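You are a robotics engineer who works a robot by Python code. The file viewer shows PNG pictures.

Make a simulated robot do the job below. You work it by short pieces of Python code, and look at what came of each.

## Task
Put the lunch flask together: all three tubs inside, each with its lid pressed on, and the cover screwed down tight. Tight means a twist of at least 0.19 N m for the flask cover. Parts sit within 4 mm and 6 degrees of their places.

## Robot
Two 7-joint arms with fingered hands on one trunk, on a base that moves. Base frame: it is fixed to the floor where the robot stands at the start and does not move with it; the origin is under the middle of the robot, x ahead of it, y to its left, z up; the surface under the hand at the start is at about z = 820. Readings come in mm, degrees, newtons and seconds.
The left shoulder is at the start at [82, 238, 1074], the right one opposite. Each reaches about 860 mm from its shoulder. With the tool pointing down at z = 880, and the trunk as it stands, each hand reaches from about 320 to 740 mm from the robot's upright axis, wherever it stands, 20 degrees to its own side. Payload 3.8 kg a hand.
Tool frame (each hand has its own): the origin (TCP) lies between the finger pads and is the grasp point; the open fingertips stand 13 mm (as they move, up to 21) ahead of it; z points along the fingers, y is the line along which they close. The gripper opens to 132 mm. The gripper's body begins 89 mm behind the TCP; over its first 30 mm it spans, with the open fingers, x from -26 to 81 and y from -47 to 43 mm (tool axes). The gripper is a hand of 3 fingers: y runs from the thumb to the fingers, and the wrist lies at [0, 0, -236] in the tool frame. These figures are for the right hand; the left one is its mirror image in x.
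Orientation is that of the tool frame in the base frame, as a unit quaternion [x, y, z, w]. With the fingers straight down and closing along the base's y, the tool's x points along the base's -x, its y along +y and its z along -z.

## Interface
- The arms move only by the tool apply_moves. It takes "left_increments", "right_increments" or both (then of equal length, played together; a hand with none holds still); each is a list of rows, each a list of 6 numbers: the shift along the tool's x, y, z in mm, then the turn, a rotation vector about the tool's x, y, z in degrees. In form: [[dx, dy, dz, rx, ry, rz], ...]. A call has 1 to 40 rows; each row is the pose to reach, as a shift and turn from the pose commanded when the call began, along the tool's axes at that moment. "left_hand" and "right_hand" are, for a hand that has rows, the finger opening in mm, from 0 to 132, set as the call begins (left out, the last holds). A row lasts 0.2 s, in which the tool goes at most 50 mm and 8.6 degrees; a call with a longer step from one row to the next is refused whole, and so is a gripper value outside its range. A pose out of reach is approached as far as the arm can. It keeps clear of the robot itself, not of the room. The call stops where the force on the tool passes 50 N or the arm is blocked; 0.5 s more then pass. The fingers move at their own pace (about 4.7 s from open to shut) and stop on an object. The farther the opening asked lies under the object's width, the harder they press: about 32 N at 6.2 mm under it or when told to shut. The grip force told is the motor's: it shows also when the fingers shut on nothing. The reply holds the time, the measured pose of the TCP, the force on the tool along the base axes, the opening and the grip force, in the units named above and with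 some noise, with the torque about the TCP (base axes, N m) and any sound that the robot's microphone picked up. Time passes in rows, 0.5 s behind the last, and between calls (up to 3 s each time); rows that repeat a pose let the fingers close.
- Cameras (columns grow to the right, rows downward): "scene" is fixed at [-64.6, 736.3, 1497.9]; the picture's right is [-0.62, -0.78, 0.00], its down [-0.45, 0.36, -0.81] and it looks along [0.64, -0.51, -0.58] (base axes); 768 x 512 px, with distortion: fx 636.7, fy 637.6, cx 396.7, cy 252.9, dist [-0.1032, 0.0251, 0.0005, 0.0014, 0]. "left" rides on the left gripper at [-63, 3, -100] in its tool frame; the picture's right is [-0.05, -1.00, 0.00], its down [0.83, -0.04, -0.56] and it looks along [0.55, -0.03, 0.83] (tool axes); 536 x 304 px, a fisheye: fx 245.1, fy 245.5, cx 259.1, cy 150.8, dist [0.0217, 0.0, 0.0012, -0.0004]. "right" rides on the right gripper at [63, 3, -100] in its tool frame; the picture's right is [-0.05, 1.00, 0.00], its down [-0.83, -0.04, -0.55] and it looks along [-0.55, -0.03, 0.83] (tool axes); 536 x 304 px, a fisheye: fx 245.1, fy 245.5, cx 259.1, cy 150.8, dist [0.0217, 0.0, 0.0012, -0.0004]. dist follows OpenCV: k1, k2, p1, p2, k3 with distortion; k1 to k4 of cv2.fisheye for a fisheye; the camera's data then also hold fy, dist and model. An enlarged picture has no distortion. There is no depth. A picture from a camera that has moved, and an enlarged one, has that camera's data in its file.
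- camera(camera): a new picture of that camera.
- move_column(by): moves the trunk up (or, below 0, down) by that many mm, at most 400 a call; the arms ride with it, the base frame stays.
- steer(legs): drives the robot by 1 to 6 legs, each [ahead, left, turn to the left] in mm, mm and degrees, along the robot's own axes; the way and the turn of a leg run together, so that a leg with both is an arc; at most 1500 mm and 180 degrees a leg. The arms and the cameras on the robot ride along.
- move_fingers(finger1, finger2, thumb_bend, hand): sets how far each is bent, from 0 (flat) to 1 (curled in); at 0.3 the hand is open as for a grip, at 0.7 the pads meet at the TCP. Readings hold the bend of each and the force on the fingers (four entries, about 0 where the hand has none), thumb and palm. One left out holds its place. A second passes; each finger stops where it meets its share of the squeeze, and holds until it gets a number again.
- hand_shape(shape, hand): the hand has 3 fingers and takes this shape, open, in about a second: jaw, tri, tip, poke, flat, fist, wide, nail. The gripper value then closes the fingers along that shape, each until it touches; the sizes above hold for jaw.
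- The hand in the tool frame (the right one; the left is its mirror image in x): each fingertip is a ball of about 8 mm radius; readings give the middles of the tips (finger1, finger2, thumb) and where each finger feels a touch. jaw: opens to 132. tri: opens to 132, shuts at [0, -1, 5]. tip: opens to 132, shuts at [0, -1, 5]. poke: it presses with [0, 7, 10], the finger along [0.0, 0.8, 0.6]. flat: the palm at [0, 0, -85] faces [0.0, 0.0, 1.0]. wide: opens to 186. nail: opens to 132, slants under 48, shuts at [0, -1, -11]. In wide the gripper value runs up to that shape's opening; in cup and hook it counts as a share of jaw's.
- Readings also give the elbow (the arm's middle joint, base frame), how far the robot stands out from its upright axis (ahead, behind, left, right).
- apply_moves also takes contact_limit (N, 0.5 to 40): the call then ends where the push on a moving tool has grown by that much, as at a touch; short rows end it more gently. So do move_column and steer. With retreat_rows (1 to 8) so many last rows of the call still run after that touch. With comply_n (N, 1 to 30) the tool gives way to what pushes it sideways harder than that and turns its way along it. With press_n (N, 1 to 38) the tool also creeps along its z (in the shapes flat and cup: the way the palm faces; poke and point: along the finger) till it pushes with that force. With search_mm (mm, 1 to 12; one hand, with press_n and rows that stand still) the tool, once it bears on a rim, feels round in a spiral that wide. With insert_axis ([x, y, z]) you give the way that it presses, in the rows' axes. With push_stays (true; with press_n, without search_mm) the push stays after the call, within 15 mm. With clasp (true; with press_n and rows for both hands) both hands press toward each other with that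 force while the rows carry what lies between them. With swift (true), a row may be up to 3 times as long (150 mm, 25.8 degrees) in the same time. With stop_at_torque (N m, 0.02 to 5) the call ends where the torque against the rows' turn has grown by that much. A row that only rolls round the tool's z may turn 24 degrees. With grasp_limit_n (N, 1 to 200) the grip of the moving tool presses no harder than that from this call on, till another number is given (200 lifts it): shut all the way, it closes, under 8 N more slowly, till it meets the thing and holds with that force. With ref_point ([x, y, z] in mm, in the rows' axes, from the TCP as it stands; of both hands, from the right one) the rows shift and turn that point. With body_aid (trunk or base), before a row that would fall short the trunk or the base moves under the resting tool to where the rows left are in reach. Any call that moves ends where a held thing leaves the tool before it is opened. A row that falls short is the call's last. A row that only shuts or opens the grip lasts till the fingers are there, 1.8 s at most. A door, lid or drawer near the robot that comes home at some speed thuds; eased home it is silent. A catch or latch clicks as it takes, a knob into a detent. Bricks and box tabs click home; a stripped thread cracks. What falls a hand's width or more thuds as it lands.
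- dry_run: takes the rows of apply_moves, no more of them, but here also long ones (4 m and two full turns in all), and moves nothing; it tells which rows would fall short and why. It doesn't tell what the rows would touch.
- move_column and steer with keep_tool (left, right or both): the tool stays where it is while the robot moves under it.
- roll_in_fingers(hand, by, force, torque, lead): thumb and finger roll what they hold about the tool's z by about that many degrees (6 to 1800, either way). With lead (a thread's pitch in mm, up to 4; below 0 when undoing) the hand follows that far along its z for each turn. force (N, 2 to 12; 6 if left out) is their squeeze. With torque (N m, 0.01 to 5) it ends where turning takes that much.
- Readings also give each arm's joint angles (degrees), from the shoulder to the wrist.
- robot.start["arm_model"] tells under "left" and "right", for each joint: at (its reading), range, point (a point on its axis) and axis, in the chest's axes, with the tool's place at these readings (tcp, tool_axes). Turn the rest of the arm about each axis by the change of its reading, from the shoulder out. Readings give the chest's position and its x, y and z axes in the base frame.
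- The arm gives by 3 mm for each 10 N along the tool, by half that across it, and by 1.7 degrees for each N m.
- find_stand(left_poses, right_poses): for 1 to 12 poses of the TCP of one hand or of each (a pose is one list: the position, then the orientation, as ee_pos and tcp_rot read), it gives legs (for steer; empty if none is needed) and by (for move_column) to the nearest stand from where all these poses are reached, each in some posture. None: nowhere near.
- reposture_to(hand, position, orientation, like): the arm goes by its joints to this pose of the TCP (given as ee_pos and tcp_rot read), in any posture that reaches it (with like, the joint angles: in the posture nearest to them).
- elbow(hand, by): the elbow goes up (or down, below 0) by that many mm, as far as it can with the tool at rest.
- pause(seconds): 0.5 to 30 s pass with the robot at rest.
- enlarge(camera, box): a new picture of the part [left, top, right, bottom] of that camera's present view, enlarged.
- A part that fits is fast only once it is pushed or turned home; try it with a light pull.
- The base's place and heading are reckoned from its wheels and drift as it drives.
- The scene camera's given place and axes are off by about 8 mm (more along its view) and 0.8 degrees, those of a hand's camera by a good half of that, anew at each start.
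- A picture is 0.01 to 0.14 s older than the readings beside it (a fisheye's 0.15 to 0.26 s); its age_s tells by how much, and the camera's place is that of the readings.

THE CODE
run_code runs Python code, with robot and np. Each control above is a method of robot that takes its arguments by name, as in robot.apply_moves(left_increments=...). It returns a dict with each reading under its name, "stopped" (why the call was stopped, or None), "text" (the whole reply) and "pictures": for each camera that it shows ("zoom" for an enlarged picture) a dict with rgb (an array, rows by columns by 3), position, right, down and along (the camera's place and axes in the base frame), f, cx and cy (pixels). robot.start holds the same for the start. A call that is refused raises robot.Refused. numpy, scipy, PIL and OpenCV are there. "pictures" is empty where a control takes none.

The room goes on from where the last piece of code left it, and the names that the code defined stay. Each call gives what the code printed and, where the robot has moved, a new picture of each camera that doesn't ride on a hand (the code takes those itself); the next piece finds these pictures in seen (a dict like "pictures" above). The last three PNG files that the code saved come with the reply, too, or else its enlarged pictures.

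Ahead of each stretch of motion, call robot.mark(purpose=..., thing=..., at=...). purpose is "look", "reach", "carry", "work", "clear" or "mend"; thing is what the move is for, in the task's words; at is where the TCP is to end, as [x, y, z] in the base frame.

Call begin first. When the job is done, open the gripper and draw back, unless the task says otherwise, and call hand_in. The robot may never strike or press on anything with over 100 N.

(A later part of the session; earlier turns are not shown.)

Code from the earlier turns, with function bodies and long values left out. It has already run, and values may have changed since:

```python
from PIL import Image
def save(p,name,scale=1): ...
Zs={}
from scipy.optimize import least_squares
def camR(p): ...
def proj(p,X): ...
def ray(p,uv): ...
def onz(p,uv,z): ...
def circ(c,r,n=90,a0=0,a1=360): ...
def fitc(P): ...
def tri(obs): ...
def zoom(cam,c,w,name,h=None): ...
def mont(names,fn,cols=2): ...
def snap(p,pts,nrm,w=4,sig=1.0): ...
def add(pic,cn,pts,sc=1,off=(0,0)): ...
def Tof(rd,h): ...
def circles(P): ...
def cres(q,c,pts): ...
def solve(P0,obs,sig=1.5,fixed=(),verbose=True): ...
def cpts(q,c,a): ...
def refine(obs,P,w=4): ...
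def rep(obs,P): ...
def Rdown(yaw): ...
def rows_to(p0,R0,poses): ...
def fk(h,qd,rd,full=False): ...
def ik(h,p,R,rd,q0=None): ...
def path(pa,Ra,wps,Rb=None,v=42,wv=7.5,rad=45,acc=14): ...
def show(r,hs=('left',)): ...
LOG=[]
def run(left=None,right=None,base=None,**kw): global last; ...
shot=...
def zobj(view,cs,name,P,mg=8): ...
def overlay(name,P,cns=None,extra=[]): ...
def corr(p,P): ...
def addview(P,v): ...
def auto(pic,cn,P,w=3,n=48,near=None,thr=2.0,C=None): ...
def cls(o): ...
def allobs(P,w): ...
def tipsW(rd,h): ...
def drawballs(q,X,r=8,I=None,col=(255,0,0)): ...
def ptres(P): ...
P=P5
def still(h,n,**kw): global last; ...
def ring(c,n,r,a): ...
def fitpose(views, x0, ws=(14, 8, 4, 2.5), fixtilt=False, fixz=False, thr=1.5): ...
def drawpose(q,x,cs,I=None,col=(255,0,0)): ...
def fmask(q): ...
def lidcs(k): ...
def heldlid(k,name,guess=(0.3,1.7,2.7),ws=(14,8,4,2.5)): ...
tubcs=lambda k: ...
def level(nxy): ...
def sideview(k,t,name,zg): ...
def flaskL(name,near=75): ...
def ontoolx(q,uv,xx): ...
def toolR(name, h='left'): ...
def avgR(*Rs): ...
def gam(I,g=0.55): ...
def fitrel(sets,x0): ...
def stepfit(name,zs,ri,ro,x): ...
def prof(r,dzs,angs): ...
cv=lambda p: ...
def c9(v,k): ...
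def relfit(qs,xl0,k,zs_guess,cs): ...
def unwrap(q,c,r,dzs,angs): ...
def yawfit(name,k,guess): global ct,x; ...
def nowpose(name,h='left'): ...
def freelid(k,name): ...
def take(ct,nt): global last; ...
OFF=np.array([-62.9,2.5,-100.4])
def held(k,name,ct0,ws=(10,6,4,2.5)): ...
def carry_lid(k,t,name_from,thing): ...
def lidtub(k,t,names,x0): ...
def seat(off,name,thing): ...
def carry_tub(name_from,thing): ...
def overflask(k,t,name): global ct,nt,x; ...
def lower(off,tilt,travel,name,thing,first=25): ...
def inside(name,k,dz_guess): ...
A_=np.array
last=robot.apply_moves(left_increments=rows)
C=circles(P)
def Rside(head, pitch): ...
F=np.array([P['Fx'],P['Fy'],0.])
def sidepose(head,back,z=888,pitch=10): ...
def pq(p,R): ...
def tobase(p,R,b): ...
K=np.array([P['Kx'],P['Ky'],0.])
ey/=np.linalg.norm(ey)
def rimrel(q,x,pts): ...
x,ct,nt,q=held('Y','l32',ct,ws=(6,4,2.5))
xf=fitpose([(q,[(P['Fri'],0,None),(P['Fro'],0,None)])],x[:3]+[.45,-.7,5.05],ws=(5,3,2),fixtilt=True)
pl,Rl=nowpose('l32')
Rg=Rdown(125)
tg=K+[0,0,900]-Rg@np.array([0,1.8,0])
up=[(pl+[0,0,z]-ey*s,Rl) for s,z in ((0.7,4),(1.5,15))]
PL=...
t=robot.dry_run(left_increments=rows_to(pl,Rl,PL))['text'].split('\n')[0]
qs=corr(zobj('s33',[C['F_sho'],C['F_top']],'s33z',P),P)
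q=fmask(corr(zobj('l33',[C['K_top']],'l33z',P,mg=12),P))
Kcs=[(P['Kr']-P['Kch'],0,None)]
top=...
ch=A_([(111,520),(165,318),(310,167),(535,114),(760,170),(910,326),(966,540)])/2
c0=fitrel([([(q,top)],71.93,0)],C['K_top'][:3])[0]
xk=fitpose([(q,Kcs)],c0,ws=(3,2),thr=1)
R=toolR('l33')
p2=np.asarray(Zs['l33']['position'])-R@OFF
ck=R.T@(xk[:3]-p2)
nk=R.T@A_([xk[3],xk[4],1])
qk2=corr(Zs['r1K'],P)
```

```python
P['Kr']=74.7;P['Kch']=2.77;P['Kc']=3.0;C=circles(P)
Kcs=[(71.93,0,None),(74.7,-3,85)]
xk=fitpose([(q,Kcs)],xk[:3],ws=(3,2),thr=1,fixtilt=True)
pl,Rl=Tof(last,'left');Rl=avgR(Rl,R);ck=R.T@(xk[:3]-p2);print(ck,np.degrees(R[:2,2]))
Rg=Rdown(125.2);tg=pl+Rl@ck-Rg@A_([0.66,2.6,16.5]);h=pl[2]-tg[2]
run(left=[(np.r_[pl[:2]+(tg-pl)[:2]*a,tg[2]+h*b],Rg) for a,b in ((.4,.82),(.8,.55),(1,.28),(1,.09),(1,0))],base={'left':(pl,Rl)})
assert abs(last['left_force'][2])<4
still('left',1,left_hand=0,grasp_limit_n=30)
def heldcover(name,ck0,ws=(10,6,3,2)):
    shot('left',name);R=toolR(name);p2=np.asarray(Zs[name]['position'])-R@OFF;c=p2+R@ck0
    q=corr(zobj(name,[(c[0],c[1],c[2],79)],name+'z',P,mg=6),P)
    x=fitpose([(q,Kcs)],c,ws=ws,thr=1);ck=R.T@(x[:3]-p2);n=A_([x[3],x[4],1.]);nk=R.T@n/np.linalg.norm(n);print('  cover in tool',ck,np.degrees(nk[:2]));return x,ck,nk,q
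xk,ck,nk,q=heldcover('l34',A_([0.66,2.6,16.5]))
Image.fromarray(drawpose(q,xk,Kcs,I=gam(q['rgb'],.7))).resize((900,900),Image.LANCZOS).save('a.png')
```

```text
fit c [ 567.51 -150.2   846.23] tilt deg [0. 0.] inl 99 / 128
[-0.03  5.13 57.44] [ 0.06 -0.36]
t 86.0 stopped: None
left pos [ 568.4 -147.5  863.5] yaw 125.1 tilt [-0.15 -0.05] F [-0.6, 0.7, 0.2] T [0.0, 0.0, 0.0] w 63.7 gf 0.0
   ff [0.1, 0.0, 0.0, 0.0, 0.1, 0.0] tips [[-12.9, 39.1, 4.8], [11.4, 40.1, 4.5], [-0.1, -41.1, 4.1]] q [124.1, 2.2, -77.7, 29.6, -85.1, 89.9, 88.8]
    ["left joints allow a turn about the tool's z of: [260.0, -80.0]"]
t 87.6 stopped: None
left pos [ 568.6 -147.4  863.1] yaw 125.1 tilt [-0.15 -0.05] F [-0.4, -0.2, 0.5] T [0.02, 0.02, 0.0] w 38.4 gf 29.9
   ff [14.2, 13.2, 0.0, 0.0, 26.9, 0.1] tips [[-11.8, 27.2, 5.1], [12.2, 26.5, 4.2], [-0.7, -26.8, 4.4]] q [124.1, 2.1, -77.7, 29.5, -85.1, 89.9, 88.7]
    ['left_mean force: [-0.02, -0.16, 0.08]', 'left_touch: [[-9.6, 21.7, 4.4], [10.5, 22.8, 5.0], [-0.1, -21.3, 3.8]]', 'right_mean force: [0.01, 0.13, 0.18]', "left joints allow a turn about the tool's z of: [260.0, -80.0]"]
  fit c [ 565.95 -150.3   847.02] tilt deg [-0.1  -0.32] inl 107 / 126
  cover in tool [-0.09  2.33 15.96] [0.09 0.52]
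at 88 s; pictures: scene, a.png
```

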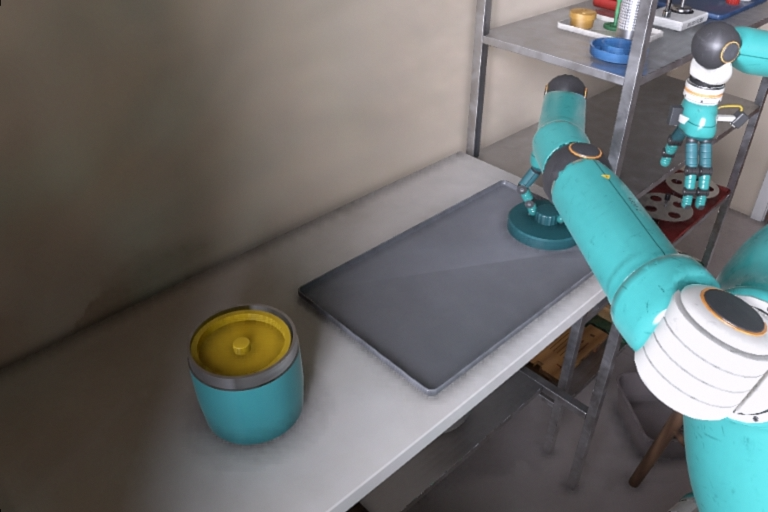

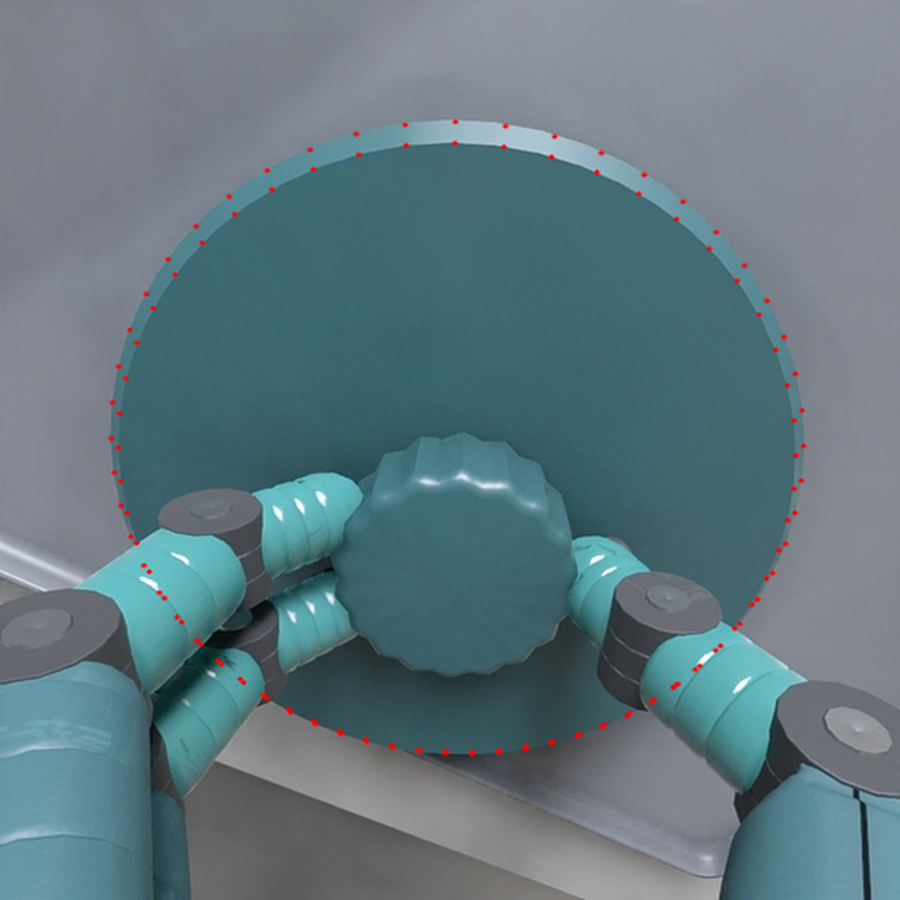

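```python
pl,Rl=nowpose('l34');pr,Rr=Tof(last,'right');SH=100;HEAD=52
Rn=Rdown(203);tg=F+[0,-SH,1012]-Rn@A_([0,1.6,0])
PL=path(pl,Rl,[[pl[0]-2,pl[1]+6,910],[540,130,1012],tg],Rn,v=44,acc=11,rad=[40,120])
pp,Rp_=tobase(*sidepose(HEAD,135,888,20),(0,SH,0))
PR=[(pr,Rr)]*2+path(pr,Rr,[[395,60,985],pp],Rp_,v=46,acc=12,rad=150)
n=max(len(PL),len(PR));PL+=[PL[-1]]*(n-len(PL));PR+=[PR[-1]]*(n-len(PR))
t=robot.dry_run(left_increments=rows_to(pl,Rl,PL+[(tg-[0,0,42],Rn)]),right_increments=rows_to(pr,Rr,PR+[tobase(*sidepose(HEAD,14,888,20),(0,SH,0))]))['text'];print(t,n);assert t.startswith('every')
robot.mark(purpose='carry',thing='flask cover',at=[float(v) for v in tg+[0,SH,0]])
run(left=PL,right=PR,base={'left':(pl,Rl)})
print(last['left_elbow'],last['right_elbow'],last['stands out'],last['chest position'])
xk,ck,nk,q=heldcover('l35',ck)
save(shot('right','r35'),'a.png',2)
```

```text
pose read [ 568.6 -147.4  863.1] cam [ 568.02 -149.05  863.  ]
every row is in reach
left fingertips at the last pose, as now bent (base frame): [[519.0, 391.0, 966.0], [541.0, 400.0, 966.0], [509.0, 445.0, 967.0]]
right fingertips at the last pose, as now bent (base frame): [[454.0, 455.0, 878.0], [459.0, 462.0, 901.0], [573.0, 366.0, 890.0]] 18
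t 91.7 stopped: None
left pos [ 518.3  420.2 1012.8] yaw -156.9 tilt [0.07 0.25] F [-0.2, -0.1, -1.2] T [0.0, 0.03, -0.01] w 38.4 gf 30.2
   ff [14.5, 13.5, 0.0, 0.0, 27.3, 0.0] tips [[-11.8, 27.2, 5.1], [12.2, 26.5, 4.2], [-0.7, -26.8, 4.4]] q [116.7, 91.0, -72.0, 84.9, -76.6, 103.7, 135.8]
right pos [441.9 318.9 932.1] yaw 51.7 tilt [33.12 42.34] F [0.0, 1.1, 0.8] T [0.03, -0.02, 0.0] w 131.9 gf 0.2
   ff [0.0, 0.0, 0.0, 0.0, 0.1, 0.1] tips [[12.0, 74.7, 4.0], [-12.2, 74.1, 4.9], [0.0, -74.3, 3.7]] q [106.2, 10.2, -76.1, 100.3, 11.4, -62.7, -13.2]
    ['left_touch: [[-9.3, 22.2, 4.6], [10.6, 22.4, 4.3], [-0.2, -21.8, 4.8]]', "left joints allow a turn about the tool's z of: [300.0, -30.0]", "right joints allow a turn about the tool's z of: [130.0, -250.0]"]
[240.7, 506.5, 1172.0] [388.5, -141.8, 1011.6] [567.0, 280.0, 572.0, 312.0] [40.2, 0.3, 1077.3]
  fit c [521.67 416.26 994.61] tilt deg [-0.13 -0.96] inl 110 / 126
  cover in tool [-0.17  2.49 16.19] [-0.31  0.66]
at 92 s; pictures: scene, a.png
```

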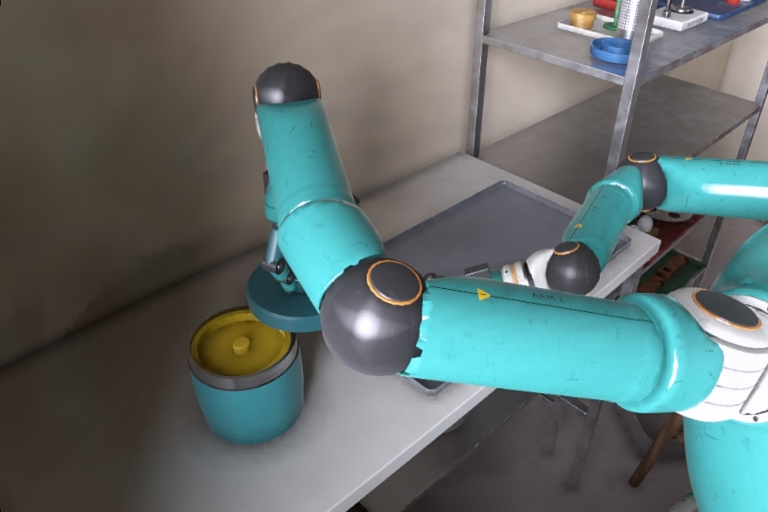

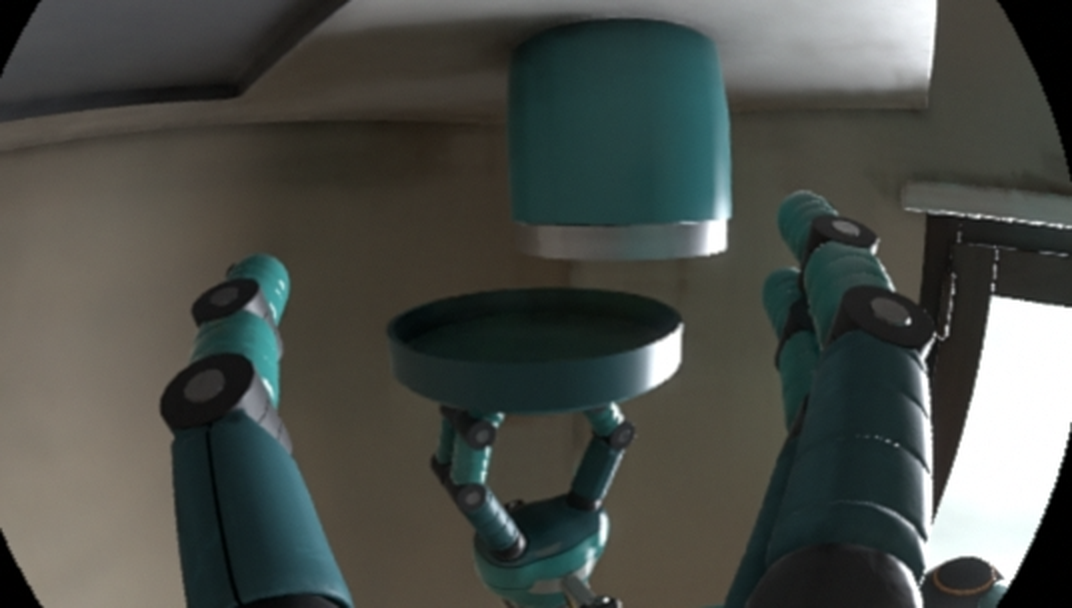

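```python
zoom('right',(268,175),165,'r35K');Image.fromarray(gam(Zs['r35K']['rgb'],.6)[::-1,::-1]).resize((1072,1072),Image.LANCZOS).save('c.png')
last=robot.steer(legs=[[0,SH,0]]);LOG.append(last);show(last,('left','right'));print(last['robot x, y, heading'])
robot.mark(purpose='reach',thing='flask',at=[float(v) for v in sidepose(HEAD,14,888,20)[0]])
last=robot.hand_shape(shape='wide',hand='right');show(last,('right',))
save(shot('right','r36'),'a.png',2)
xk,ck,nk,q=heldcover('l36',ck)
shot('scene','s36');zobj('s36',[C['F_bot'],(xk[0],xk[1],xk[2]+10,75)],'s36z',P);save(Zs['s36z'],'b.png',1.5)
```

```text
t 93.0 stopped: None
left pos [ 519.   523.8 1011.5] yaw -156.9 tilt [-0.02  0.11] F [0.1, 0.5, -1.9] T [-0.07, -0.01, 0.0] w 38.4 gf 30.3
   ff [14.4, 13.4, 0.1, 0.0, 27.3, 0.0] tips [[-11.8, 27.2, 5.1], [12.2, 26.5, 4.2], [-0.7, -26.8, 4.4]] q [116.7, 91.0, -72.0, 85.0, -76.6, 103.7, 135.9]
right pos [442.6 422.1 932.1] yaw 51.6 tilt [33.23 42.25] F [0.5, 0.1, -0.2] T [0.03, 0.04, -0.03] w 131.9 gf 0.0
   ff [0.1, 0.0, 0.1, 0.2, 0.0, 0.0] tips [[12.0, 74.7, 4.0], [-12.2, 74.1, 4.9], [0.0, -74.3, 3.7]] q [106.3, 10.2, -76.1, 100.3, 11.4, -62.7, -13.2]
    ['left_touch: [[-10.2, 21.5, 5.2], [9.0, 22.4, 5.3], [0.1, -22.4, 3.2]]']
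[3.0, 102.8, 0.2]
t 94.0 stopped: None
right pos [441.8 421.5 931.6] yaw 51.6 tilt [33.23 42.25] F [0.1, 0.2, -0.3] T [0.04, -0.02, 0.0] w 184.6 gf 0.1
   ff [0.0, 0.1, 0.0, 0.0, 0.0, 0.0] tips [[12.5, 100.9, -11.9], [-11.2, 101.4, -11.8], [0.3, -101.4, -14.5]] q [106.2, 10.2, -76.1, 100.3, 11.4, -62.7, -13.2]
    ['left_touch: [[-10.6, 21.9, 4.3], [8.7, 23.4, 5.0], [0.4, -21.8, 4.3]]']
  fit c [521.88 518.12 997.59] tilt deg [-0.02 -0.83] inl 113 / 126
  cover in tool [-0.15  2.48 16.1 ] [-0.18  0.57]
at 94 s; pictures: scene, c.png, a.png, b.png
```

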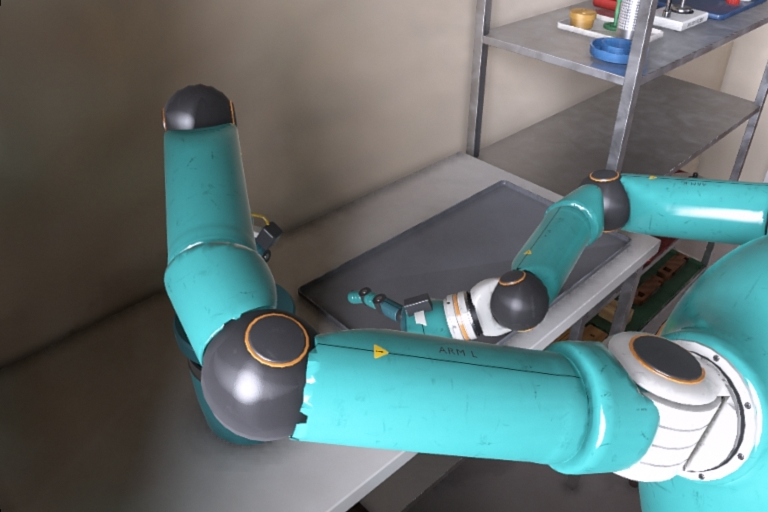

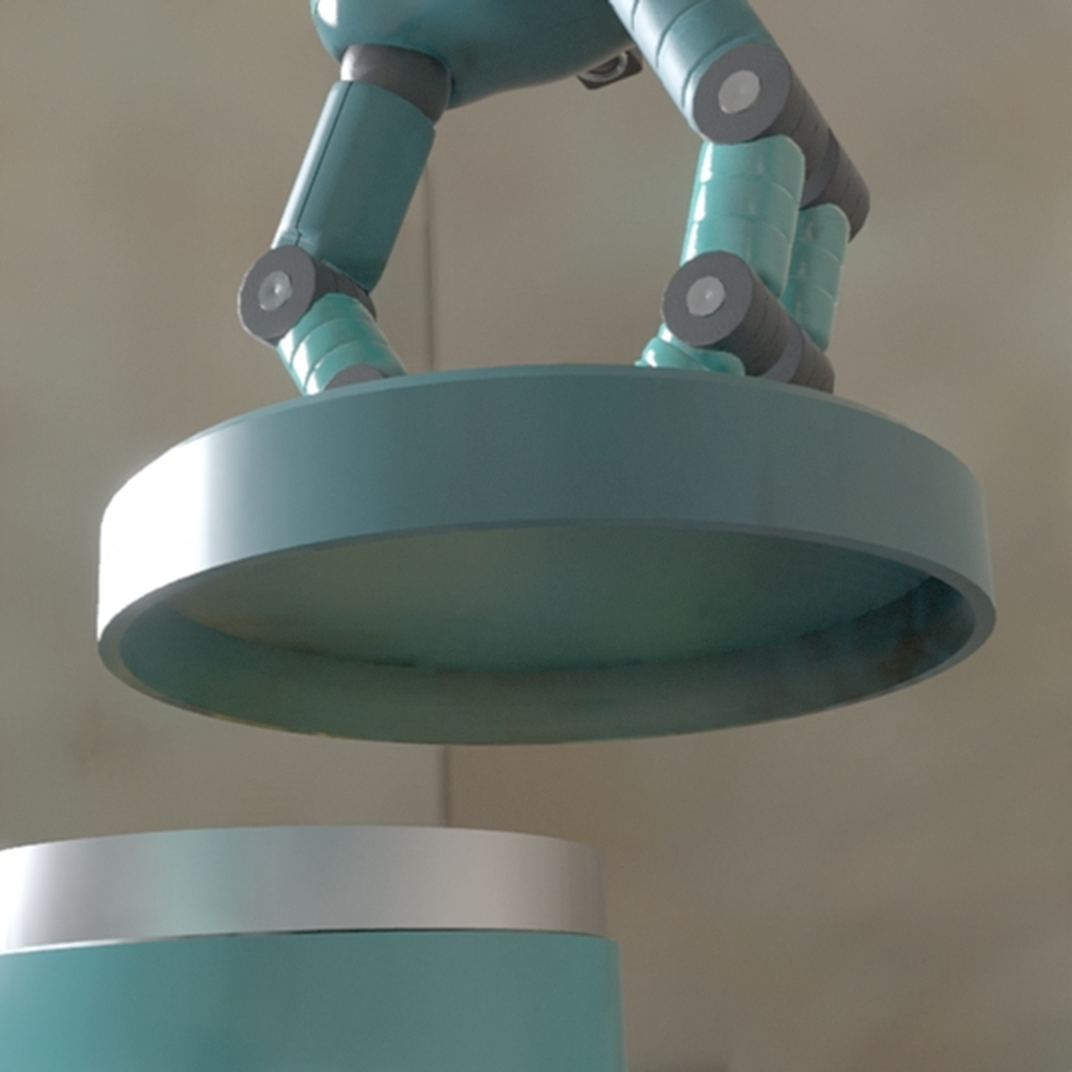

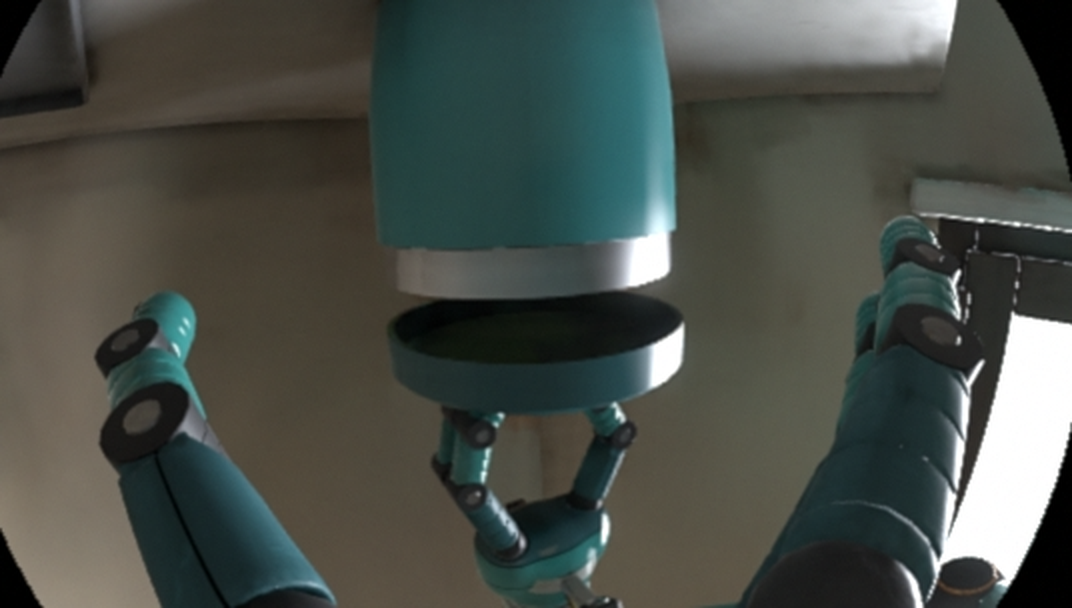

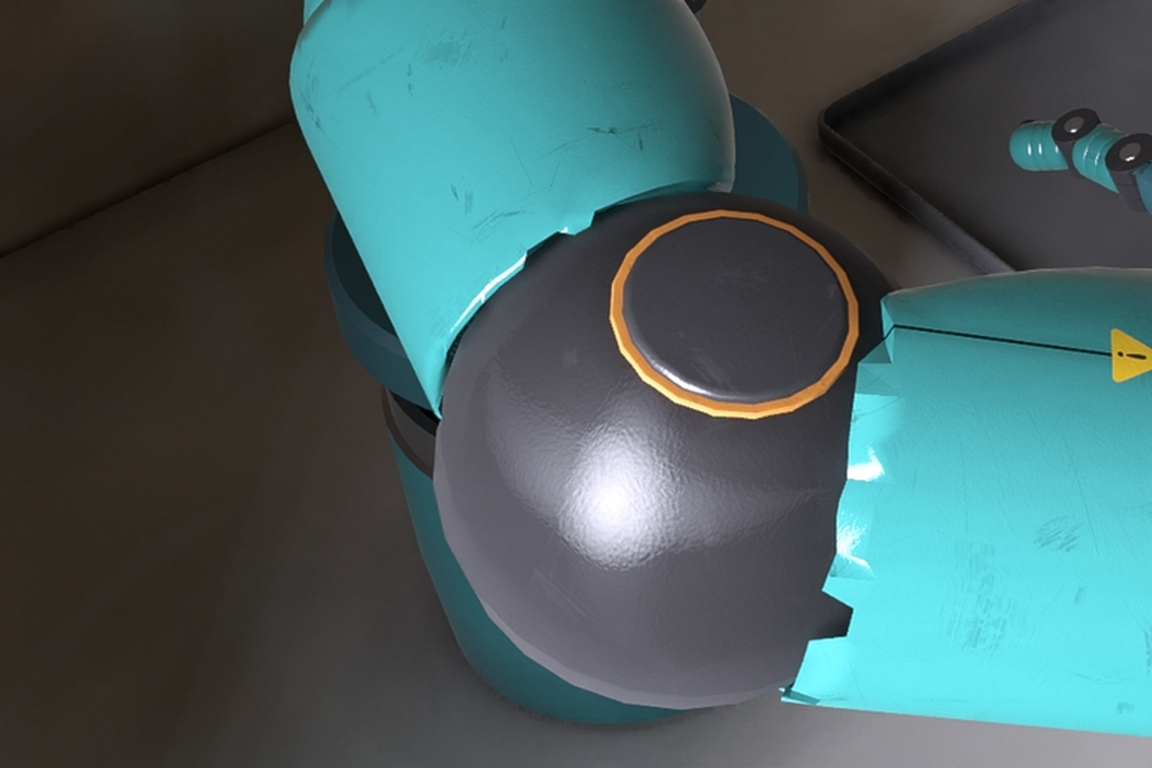

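```python
qr=corr(zoom('right',(266,160),165,'r36z'),P)
Image.fromarray(gam(qr['rgb'],.6)).resize((1072,1072),Image.LANCZOS).save('a.png')
zoom('scene',(195,350),100,'s36a');zoom('scene',(285,300),100,'s36b')
mont([gam(Zs['s36a']['rgb'],.6),gam(Zs['s36b']['rgb'],.6)],'b.png')
```

```text
at 94 s; pictures: a.png, b.png
```

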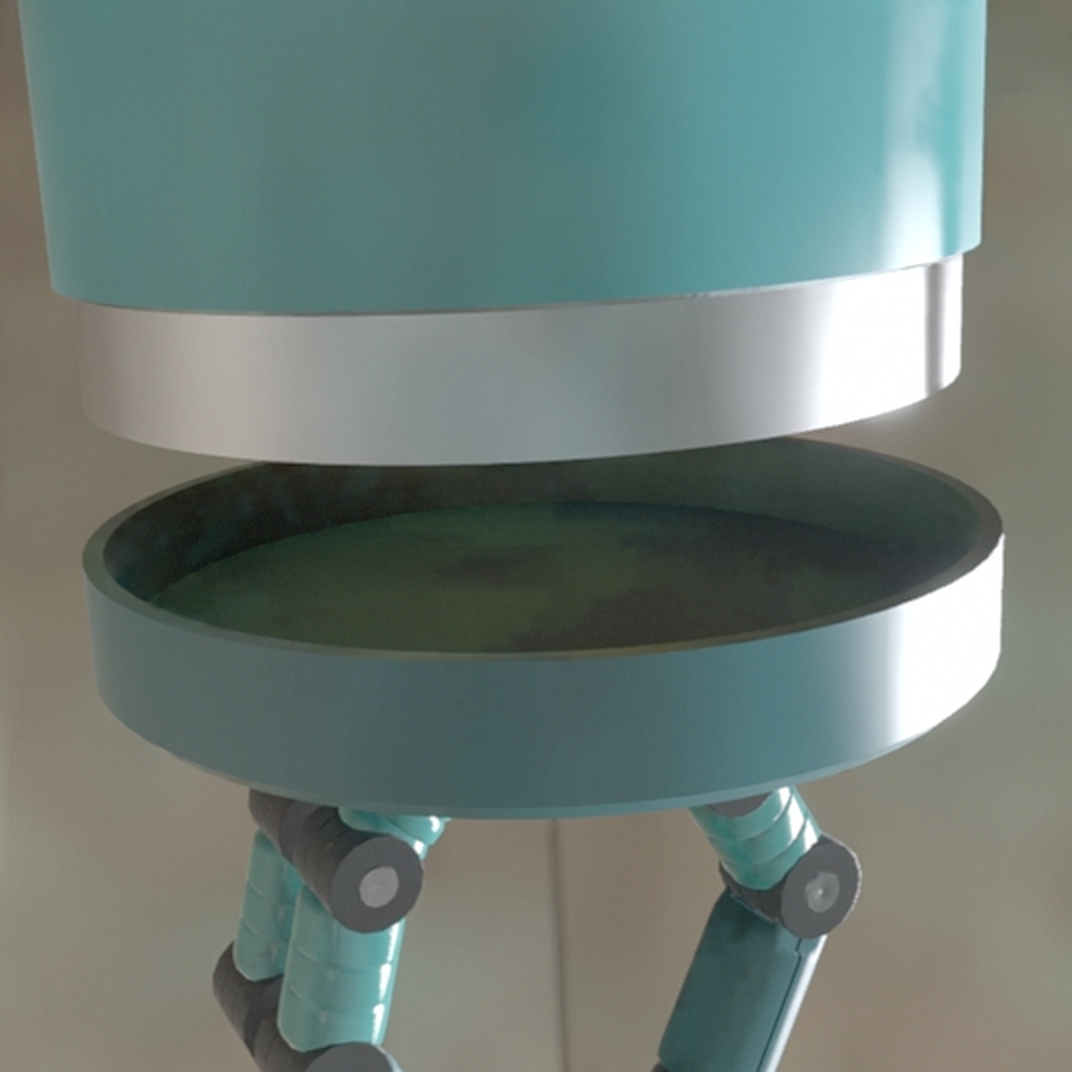

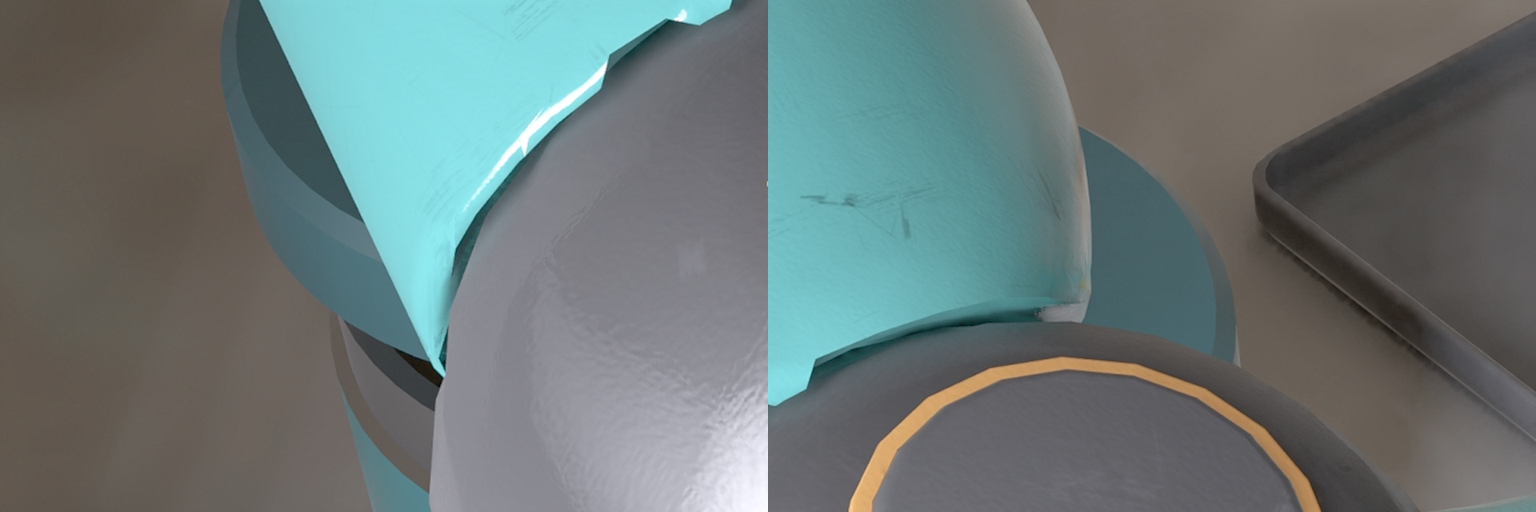

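```python
qs=corr(Zs['s33z'],P)
xF=fitpose([(qs,[(P['Fri'],0,None),(P['Fro'],0,80),(P['Frs'],-P['Fs'],70)])],[P['Fx'],P['Fy'],P['Fz']],ws=(4,2),fixtilt=True)[:3]
def cres3(q,c,n,r,pts):
    a=np.linspace(0,2*np.pi,720,endpoint=False);u=proj(q,ring(c,n,r,a));pts=np.asarray(pts,float)
    j=np.argmin(((pts[:,None]-u[None])**2).sum(-1),1);t=u[(j+1)%720]-u[j-1];t/=np.linalg.norm(t,axis=1)[:,None];nn=np.c_[t[:,1],-t[:,0]]
    return np.sum((pts-u[j])*nn,1),nn
def silres(q,c,n,r,pts):
    d=ray(q,pts);m=np.cross(d,n);m/=np.linalg.norm(m,axis=1)[:,None]
    return (np.abs(m@(c-q['position']))-r)*q['f']/np.linalg.norm(c-q['position']),np.tile([1.,0],(len(d),1))
h2=lambda p:(A_(p,float)+.5)/2-.5
O=[('r','Kb',h2([(82,565),(100,525),(170,487),(130,608),(250,643),(420,661),(600,660),(780,640),(930,598),(1003,530),(975,492),(880,455)])),
   ('r','Ki',h2([(104,555),(130,515),(200,482),(150,602),(300,643),(500,655),(700,644),(900,594),(980,530),(950,488)])),
   ('r','Kc',h2([(130,728),(300,790),(500,808),(700,797),(960,715)])),
   ('r','Kt',h2([(500,820),(600,818),(660,813)])),
   ('r','Kd',h2([(200,568),(300,532),(450,508),(600,503),(750,514)])),
   ('r','Ks',h2([(88,620),(94,670),(1003,580),(1001,640)])),
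   ('r','Ft',h2([(110,433),(200,453),(350,464),(500,464),(650,455),(780,438),(900,410),(945,392)])),
   ('r','Fs',h2([(100,302),(200,312),(400,312),(600,302),(800,283),(900,268)])),
   ('r','Fn',h2([(78,340),(81,390),(962,290),(961,350)])),
   ('r','Fb',h2([(25,50),(36,150),(47,260),(986,40),(984,130),(982,220)])),
   ('a','Kt',[(237,20),(236,60),(250,115),(285,168),(340,210)]),('a','Kc',[(224,20),(220,60),(225,100)]),('a','Kb',[(260,228),(290,275),(350,324),(410,355)]),
   ('b','Kt',A_([(1100,137),(1140,165),(1185,215),(1208,265),(1216,315)])-[768,0]),('b','Kc',A_([(1215,245),(1230,285)])-[768,0]),
   ('a','Ft',[(365,355),(400,388)]),('a','Fs',[(360,425),(395,470)])]
qa,qb=corr(Zs['s36a'],P),corr(Zs['s36b'],P)
def kres(v,O,ret=False):
    q_=dict(qr);q_['position']=qr['position']+v[:3];Q={'r':q_,'a':qa,'b':qb}
    c=v[3:6];n=A_([v[6],v[7],1.]);n/=np.linalg.norm(n);Ro,H,Ri,Dp,Rt,ch_=v[8:14];up=A_([0,0,1.])
    G={'Kb':(cres3,c-H*n,n,Ro),'Ki':(cres3,c-H*n,n,Ri),'Kc':(cres3,c-ch_*n,n,Ro),'Kt':(cres3,c,n,Rt),'Kd':(cres3,c-(H-Dp)*n,n,Ri),'Ks':(silres,c,n,Ro),
       'Ft':(cres3,xF,up,P['Fro']),'Fs':(cres3,xF-P['Fs']*up,up,P['Frs']),'Fn':(silres,xF,up,P['Fro']),'Fb':(silres,xF,up,P['Frs'])}
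    R_=[G[k][0](Q[cam],*G[k][1:],pts) for cam,k,pts in O]
    if ret: return R_,Q
    return np.concatenate([r[0] for r in R_]+[[(Rt-Ro+2.77)*3,(ch_-3)*1]])
v=np.r_[0,0,0,xk[:3],0,0,74.7,22,71.5,18,71.9,3]
for it in range(3):
    v=least_squares(kres,v,args=(O,),loss='soft_l1' if it else 'linear',f_scale=.5,x_scale=np.r_[np.ones(6),.02,.02,np.ones(6)]).x
    R_,Q=kres(v,O,True);print(v[:3],'cover-flask',v[3:6]-xF,'tilt',np.degrees(v[6:8]),v[8:],np.std(np.concatenate([r[0] for r in R_])))
    O=[(cam,k,snap(Q[cam],A_(pts,float),r[1],1.5,sig=.7)[0]) for (cam,k,pts),r in zip(O,R_)]
print([(o[0],o[1],r[0].round(1).tolist()) for o,r in zip(O,R_)])
```

```text
fit c [519.83 518.19 950.76] tilt deg [0. 0.] inl 158 / 169
[-0.64 -1.02  2.16] cover-flask [-0.32  3.04 46.58] tilt [ 0.47 -0.63] [74.9  21.77 71.47 17.06 71.96  2.79] 1.3279573588277414
[-0.85 -1.03  1.98] cover-flask [-0.39  3.02 46.62] tilt [ 0.22 -0.68] [74.87 21.88 71.54 16.81 71.87  2.85] 1.2696502514411394
[-0.88 -1.05  2.  ] cover-flask [-0.41  3.01 46.67] tilt [ 0.12 -0.67] [74.84 21.94 71.63 16.78 71.83  2.86] 1.2438649874412862
[('r', 'Kb', [0.9, 0.3, -0.3, 0.4, 0.0, -0.6, -0.3, 0.0, -0.1, -1.1, -0.6, -0.8]), ('r', 'Ki', [0.7, 0.1, -0.3, 0.3, -0.1, -0.1, 4.0, 0.0, -1.4, -0.6]), ('r', 'Kc', [0.7, 0.0, -0.3, -0.2, 1.3]), ('r', 'Kt', [0.3, 0.3, 0.4]), ('r', 'Kd', [-0.2, 0.2, -0.2, 0.3, -0.1]), ('r', 'Ks', [0.0, -0.2, 0.2, 0.2]), ('r', 'Ft', [-0.6, -0.1, 0.0, 0.4, 0.4, 0.6, 0.7, 1.1]), ('r', 'Fs', [-5.0, -2.1, -1.4, -1.5, -3.9, -4.0]), ('r', 'Fn', [-3.0, -0.2, 0.5, 0.6]), ('r', 'Fb', [-2.4, -2.2, -2.0, -1.1, -1.1, -1.3]), ('a', 'Kt', [0.2, 0.1, 0.1, -0.3, 0.1]), ('a', 'Kc', [-0.2, 0.2, 0.5]), ('a', 'Kb', [-0.1, -0.2, -0.3, -0.7]), ('b', 'Kt', [0.5, 0.3, 0.3, -0.2, -0.6]), ('b', 'Kc', [0.6, 0.2]), ('a', 'Ft', [0.6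, 0.5]), ('a', 'Fs', [3.1, 1.6])]
at 94 s; pictures: none, as the robot has not moved
```

```python
vK=v.copy()
pl,Rl=nowpose('l36');Rn=level(np.radians([0.05,-0.74]))@Rl
ckT=A_([-0.4,1.7,16.1])   # cover top in the tool frame
c0=pl+Rl@ckT;c1=c0+A_([0.4,-3.0,0]);pt=c1-Rn@ckT
robot.mark(purpose='carry',thing='flask cover',at=[float(x_) for x_ in pt-[0,0,38]])
run(left=[(pl+(pt-pl)*a-[0,0,z],Rn) for a,z in ((.5,4),(1,9),(1,14),(1,18.5),(1,22.5),(1,26),(1,29),(1,32),(1,34.5),(1,36.5),(1,38.2),(1,39.8),(1,41.3),(1,42.8),(1,44.3),(1,45.8))],base={'left':(pl,Rl)},contact_limit=5)
def coverside(name,dz_guess):
    q_=corr(zoom('right',(266,145),165,name),P);q_['position']=qr['position']+vK[:3];
    for k in ('right','down','along'): q_[k]=qr[k]
    Image.fromarray(gam(q_['rgb'],.6)).resize((1072,1072),Image.LANCZOS).save('a.png');return q_
q37=coverside('r37z',8)
print('went',pl[2]-last['left_ee_pos'][2])
```

```text
pose read [ 520.3  522.7 1013.4] cam [ 521.01  520.39 1013.69]
t 96.6 stopped: stopped in row 11 (left hand): the force on the tool changed by as much as was asked; the commanded pose now lies on the row's line, as far along as the tool got
left pos [518.8 519.5 980.7] yaw -156.8 tilt [ 0.2  -0.43] F [-0.2, 1.0, 0.0] T [-0.01, -0.04, -0.02] w 38.6 gf 29.6
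   ff [15.2, 14.0, 0.0, 0.0, 28.9, 0.0] tips [[-11.8, 27.2, 5.1], [12.2, 26.5, 4.2], [-0.7, -26.8, 4.4]] q [112.8, 91.9, -72.5, 87.7, -76.3, 98.8, 136.6]
    ['left_touch: [[-9.4, 22.2, 5.0], [9.1, 22.5, 5.0], [-0.2, -22.7, 4.4]]', "left joints allow a turn about the tool's z of: [310.0, -30.0]", "stopped in row 11 (left hand): the force on the tool changed by as much as was asked; the commanded pose now lies on the row's line, as far along as the tool got"]
went 32.845057224891434
at 97 s; pictures: scene, a.png
```

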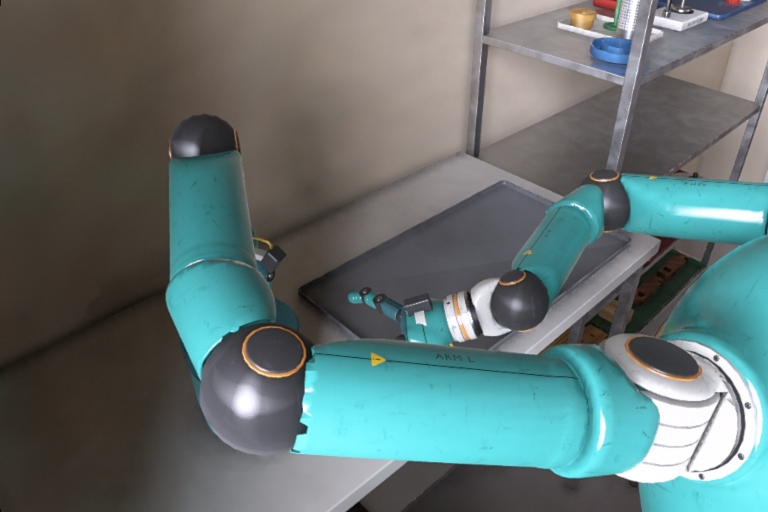

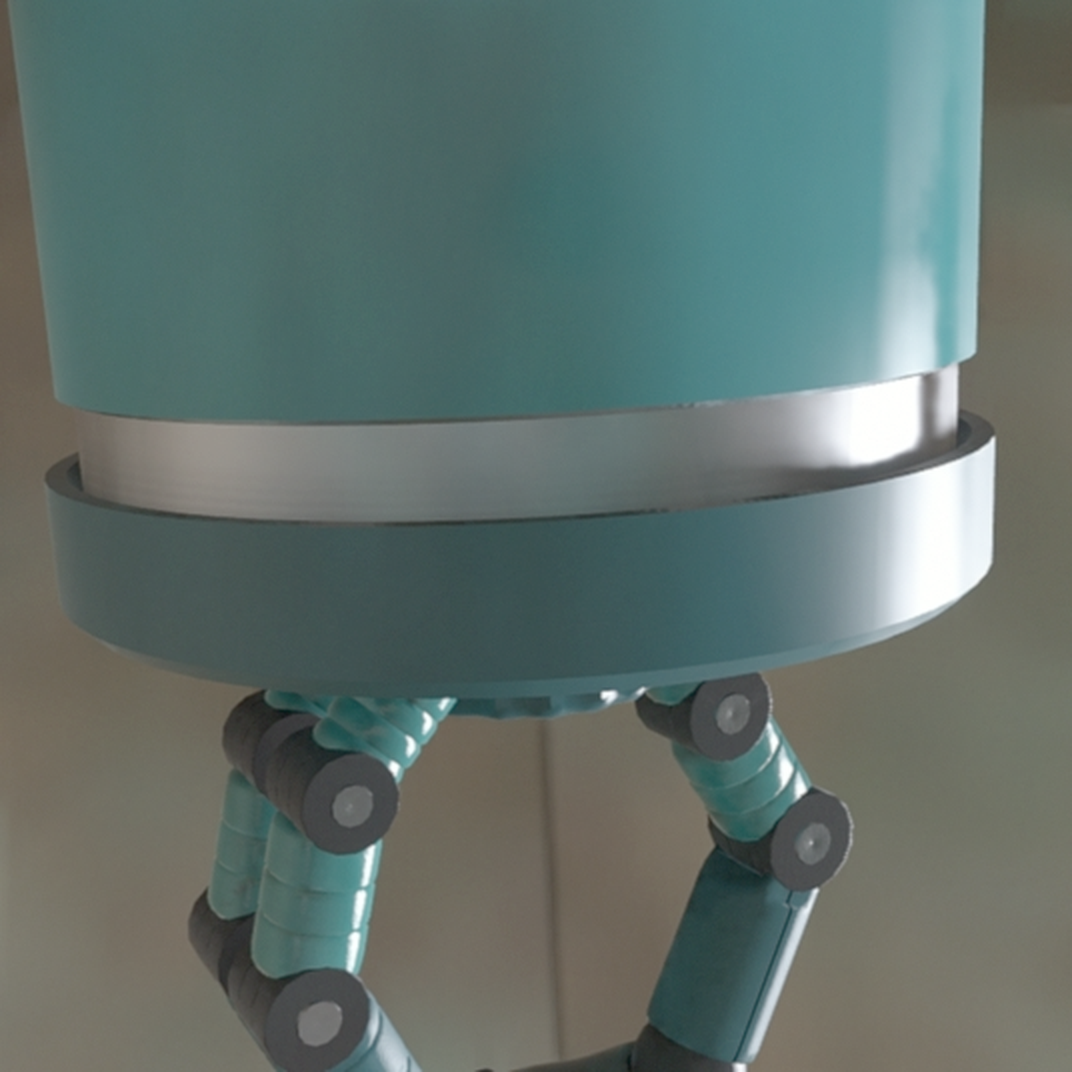

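```python
Kside=[(74.84,-21.94,100),(74.84,-2.86,70)]
x37=fitpose([(q37,Kside)],xF+[0,0,13.5],ws=(6,4,2),thr=.8);print('cover-flask',x37[:3]-xF)
shot('right','r37');pr,Rr=nowpose('r37','right')
pr_true=qr['position']+vK[:3]-Rr@A_([62.7,2.5,-100.4]);print(pr_true)
F=A_([xF[0],xF[1],0]);Rg=Rr;tg=F+[0,0,885]-Rr[:,2]*14;print(Rr.T@(tg-pr_true))
robot.mark(purpose='reach',thing='flask',at=[float(x_) for x_ in tg])
run(right=path(pr_true,Rr,[tg],Rg,v=26,acc=7),base={'right':(pr_true,Rr)},right_hand=168)
show(last,('left',))
save(shot('right','r38'),'a.png',2)
```

```text
fit c [519.75 518.04 966.15] tilt deg [ 0.07 -0.04] inl 66 / 77
cover-flask [-0.09 -0.15 15.4 ]
  pose read [441.7 421.3 931.6] cam [442.66 421.31 933.45]
[443.12 419.84 935.99]
[  4.88   0.08 120.66]
t 98.6 stopped: None
right pos [510.3 509.4 887. ] yaw 51.7 tilt [33.12 42.34] F [-0.5, -0.3, 0.7] T [-0.01, -0.03, 0.0] w 169.0 gf 0.1
   ff [0.0, 0.0, 0.0, 0.0, 0.0, 0.0] tips [[12.8, 91.3, -6.4], [-12.4, 91.2, -6.3], [0.3, -93.0, -8.4]] q [107.5, -5.5, -77.0, 62.9, 11.3, -40.9, -16.8]
    ['left_touch: [[-10.1, 22.1, 5.4], [9.3, 23.1, 5.3], [0.4, -21.5, 4.0]]', "right joints allow a turn about the tool's z of: [240.0, -180.0]"]
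t 98.6 stopped: None
left pos [518.8 519.5 980.7] yaw -156.8 tilt [ 0.2  -0.43] F [-0.1, 0.4, 1.3] T [0.03, 0.03, 0.02] w 38.6 gf 29.3
   ff [15.2, 14.0, 0.1, 0.0, 28.8, 0.1] tips [[-11.8, 27.2, 5.1], [12.2, 26.5, 4.2], [-0.7, -26.8, 4.4]] q [112.8, 91.9, -72.5, 87.7, -76.3, 98.8, 136.6]
    ['left_touch: [[-10.1, 22.1, 5.4], [9.3, 23.1, 5.3], [0.4, -21.5, 4.0]]', "right joints allow a turn about the tool's z of: [240.0, -180.0]"]
at 99 s; pictures: scene, a.png
```

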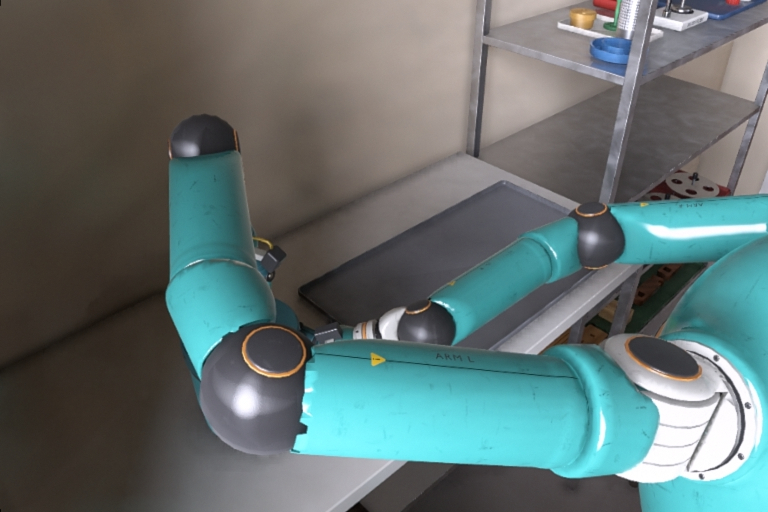

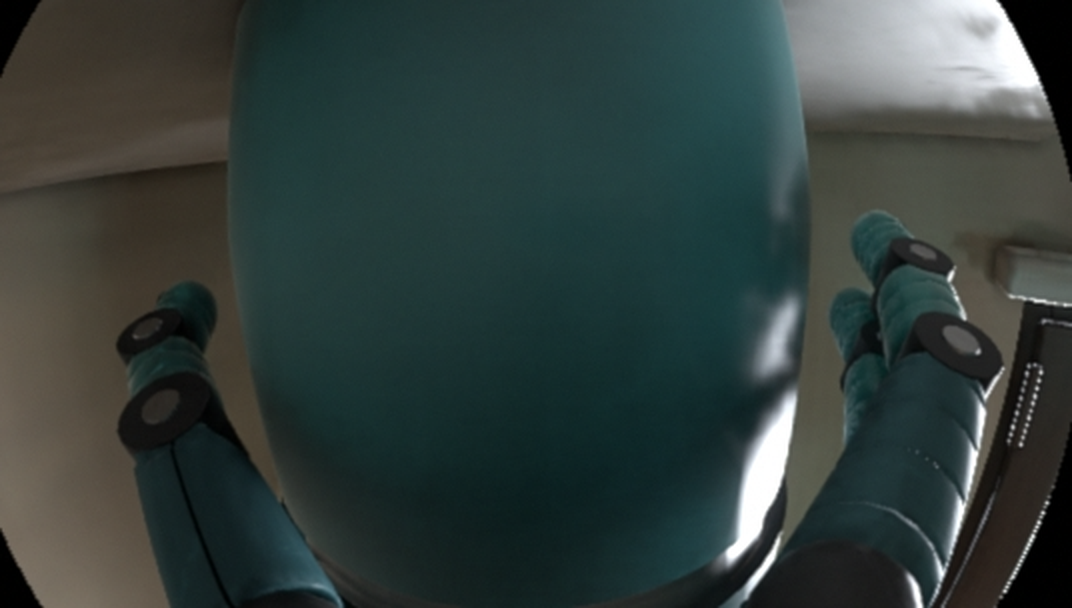

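```python
still('right',1,right_hand=0,grasp_limit_n=16);show(last,('left',))
save(shot('right','r39'),'a.png',2)
xk,ck,nk,q=heldcover('l39',ck);save(Zs['l39'],'b.png',2)
```

```text
t 100.9 stopped: None
right pos [509.6 507.7 886.1] yaw 51.7 tilt [33.05 42.44] F [-2.6, -2.7, 0.7] T [0.02, 0.06, 0.02] w 134.4 gf 16.4
   ff [8.0, 9.9, 0.1, 0.0, 17.2, 0.1] tips [[12.0, 73.6, 4.7], [-12.5, 76.4, 3.7], [0.0, -79.6, 2.2]] q [107.4, -5.3, -77.0, 63.3, 11.4, -41.1, -16.8]
    ['left_mean force: [0.58, 0.26, 0.49]', 'left_touch: [[-10.4, 21.6, 4.2], [8.6, 23.1, 4.0], [-0.9, -22.5, 3.9]]', 'right_mean force: [-0.64, -0.66, 0.24]', 'right_touch: [[11.1, 69.2, 6.9], [-12.1, 68.9, 1.2], [-1.3, -64.3, -21.0]]', "right joints allow a turn about the tool's z of: [240.0, -180.0]"]
t 100.9 stopped: None
left pos [518.8 519.4 980.8] yaw -156.8 tilt [ 0.2  -0.43] F [0.4, 1.5, -0.1] T [0.0, 0.0, 0.01] w 38.6 gf 29.8
   ff [14.9, 14.2, 0.1, 0.0, 28.9, 0.0] tips [[-11.8, 27.2, 5.1], [12.2, 26.5, 4.2], [-0.7, -26.8, 4.4]] q [112.8, 91.9, -72.5, 87.7, -76.4, 98.8, 136.6]
    ['left_mean force: [0.58, 0.26, 0.49]', 'left_touch: [[-10.4, 21.6, 4.2], [8.6, 23.1, 4.0], [-0.9, -22.5, 3.9]]', 'right_mean force: [-0.64, -0.66, 0.24]', 'right_touch: [[11.1, 69.2, 6.9], [-12.1, 68.9, 1.2], [-1.3, -64.3, -21.0]]', "right joints allow a turn about the tool's z of: [240.0, -180.0]"]
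  fit c [521.95 515.74 966.7 ] tilt deg [0.02 0.06] inl 114 / 126
  cover in tool [-0.14  2.43 15.94] [0.08 0.49]
at 101 s; pictures: scene, a.png, b.png
```

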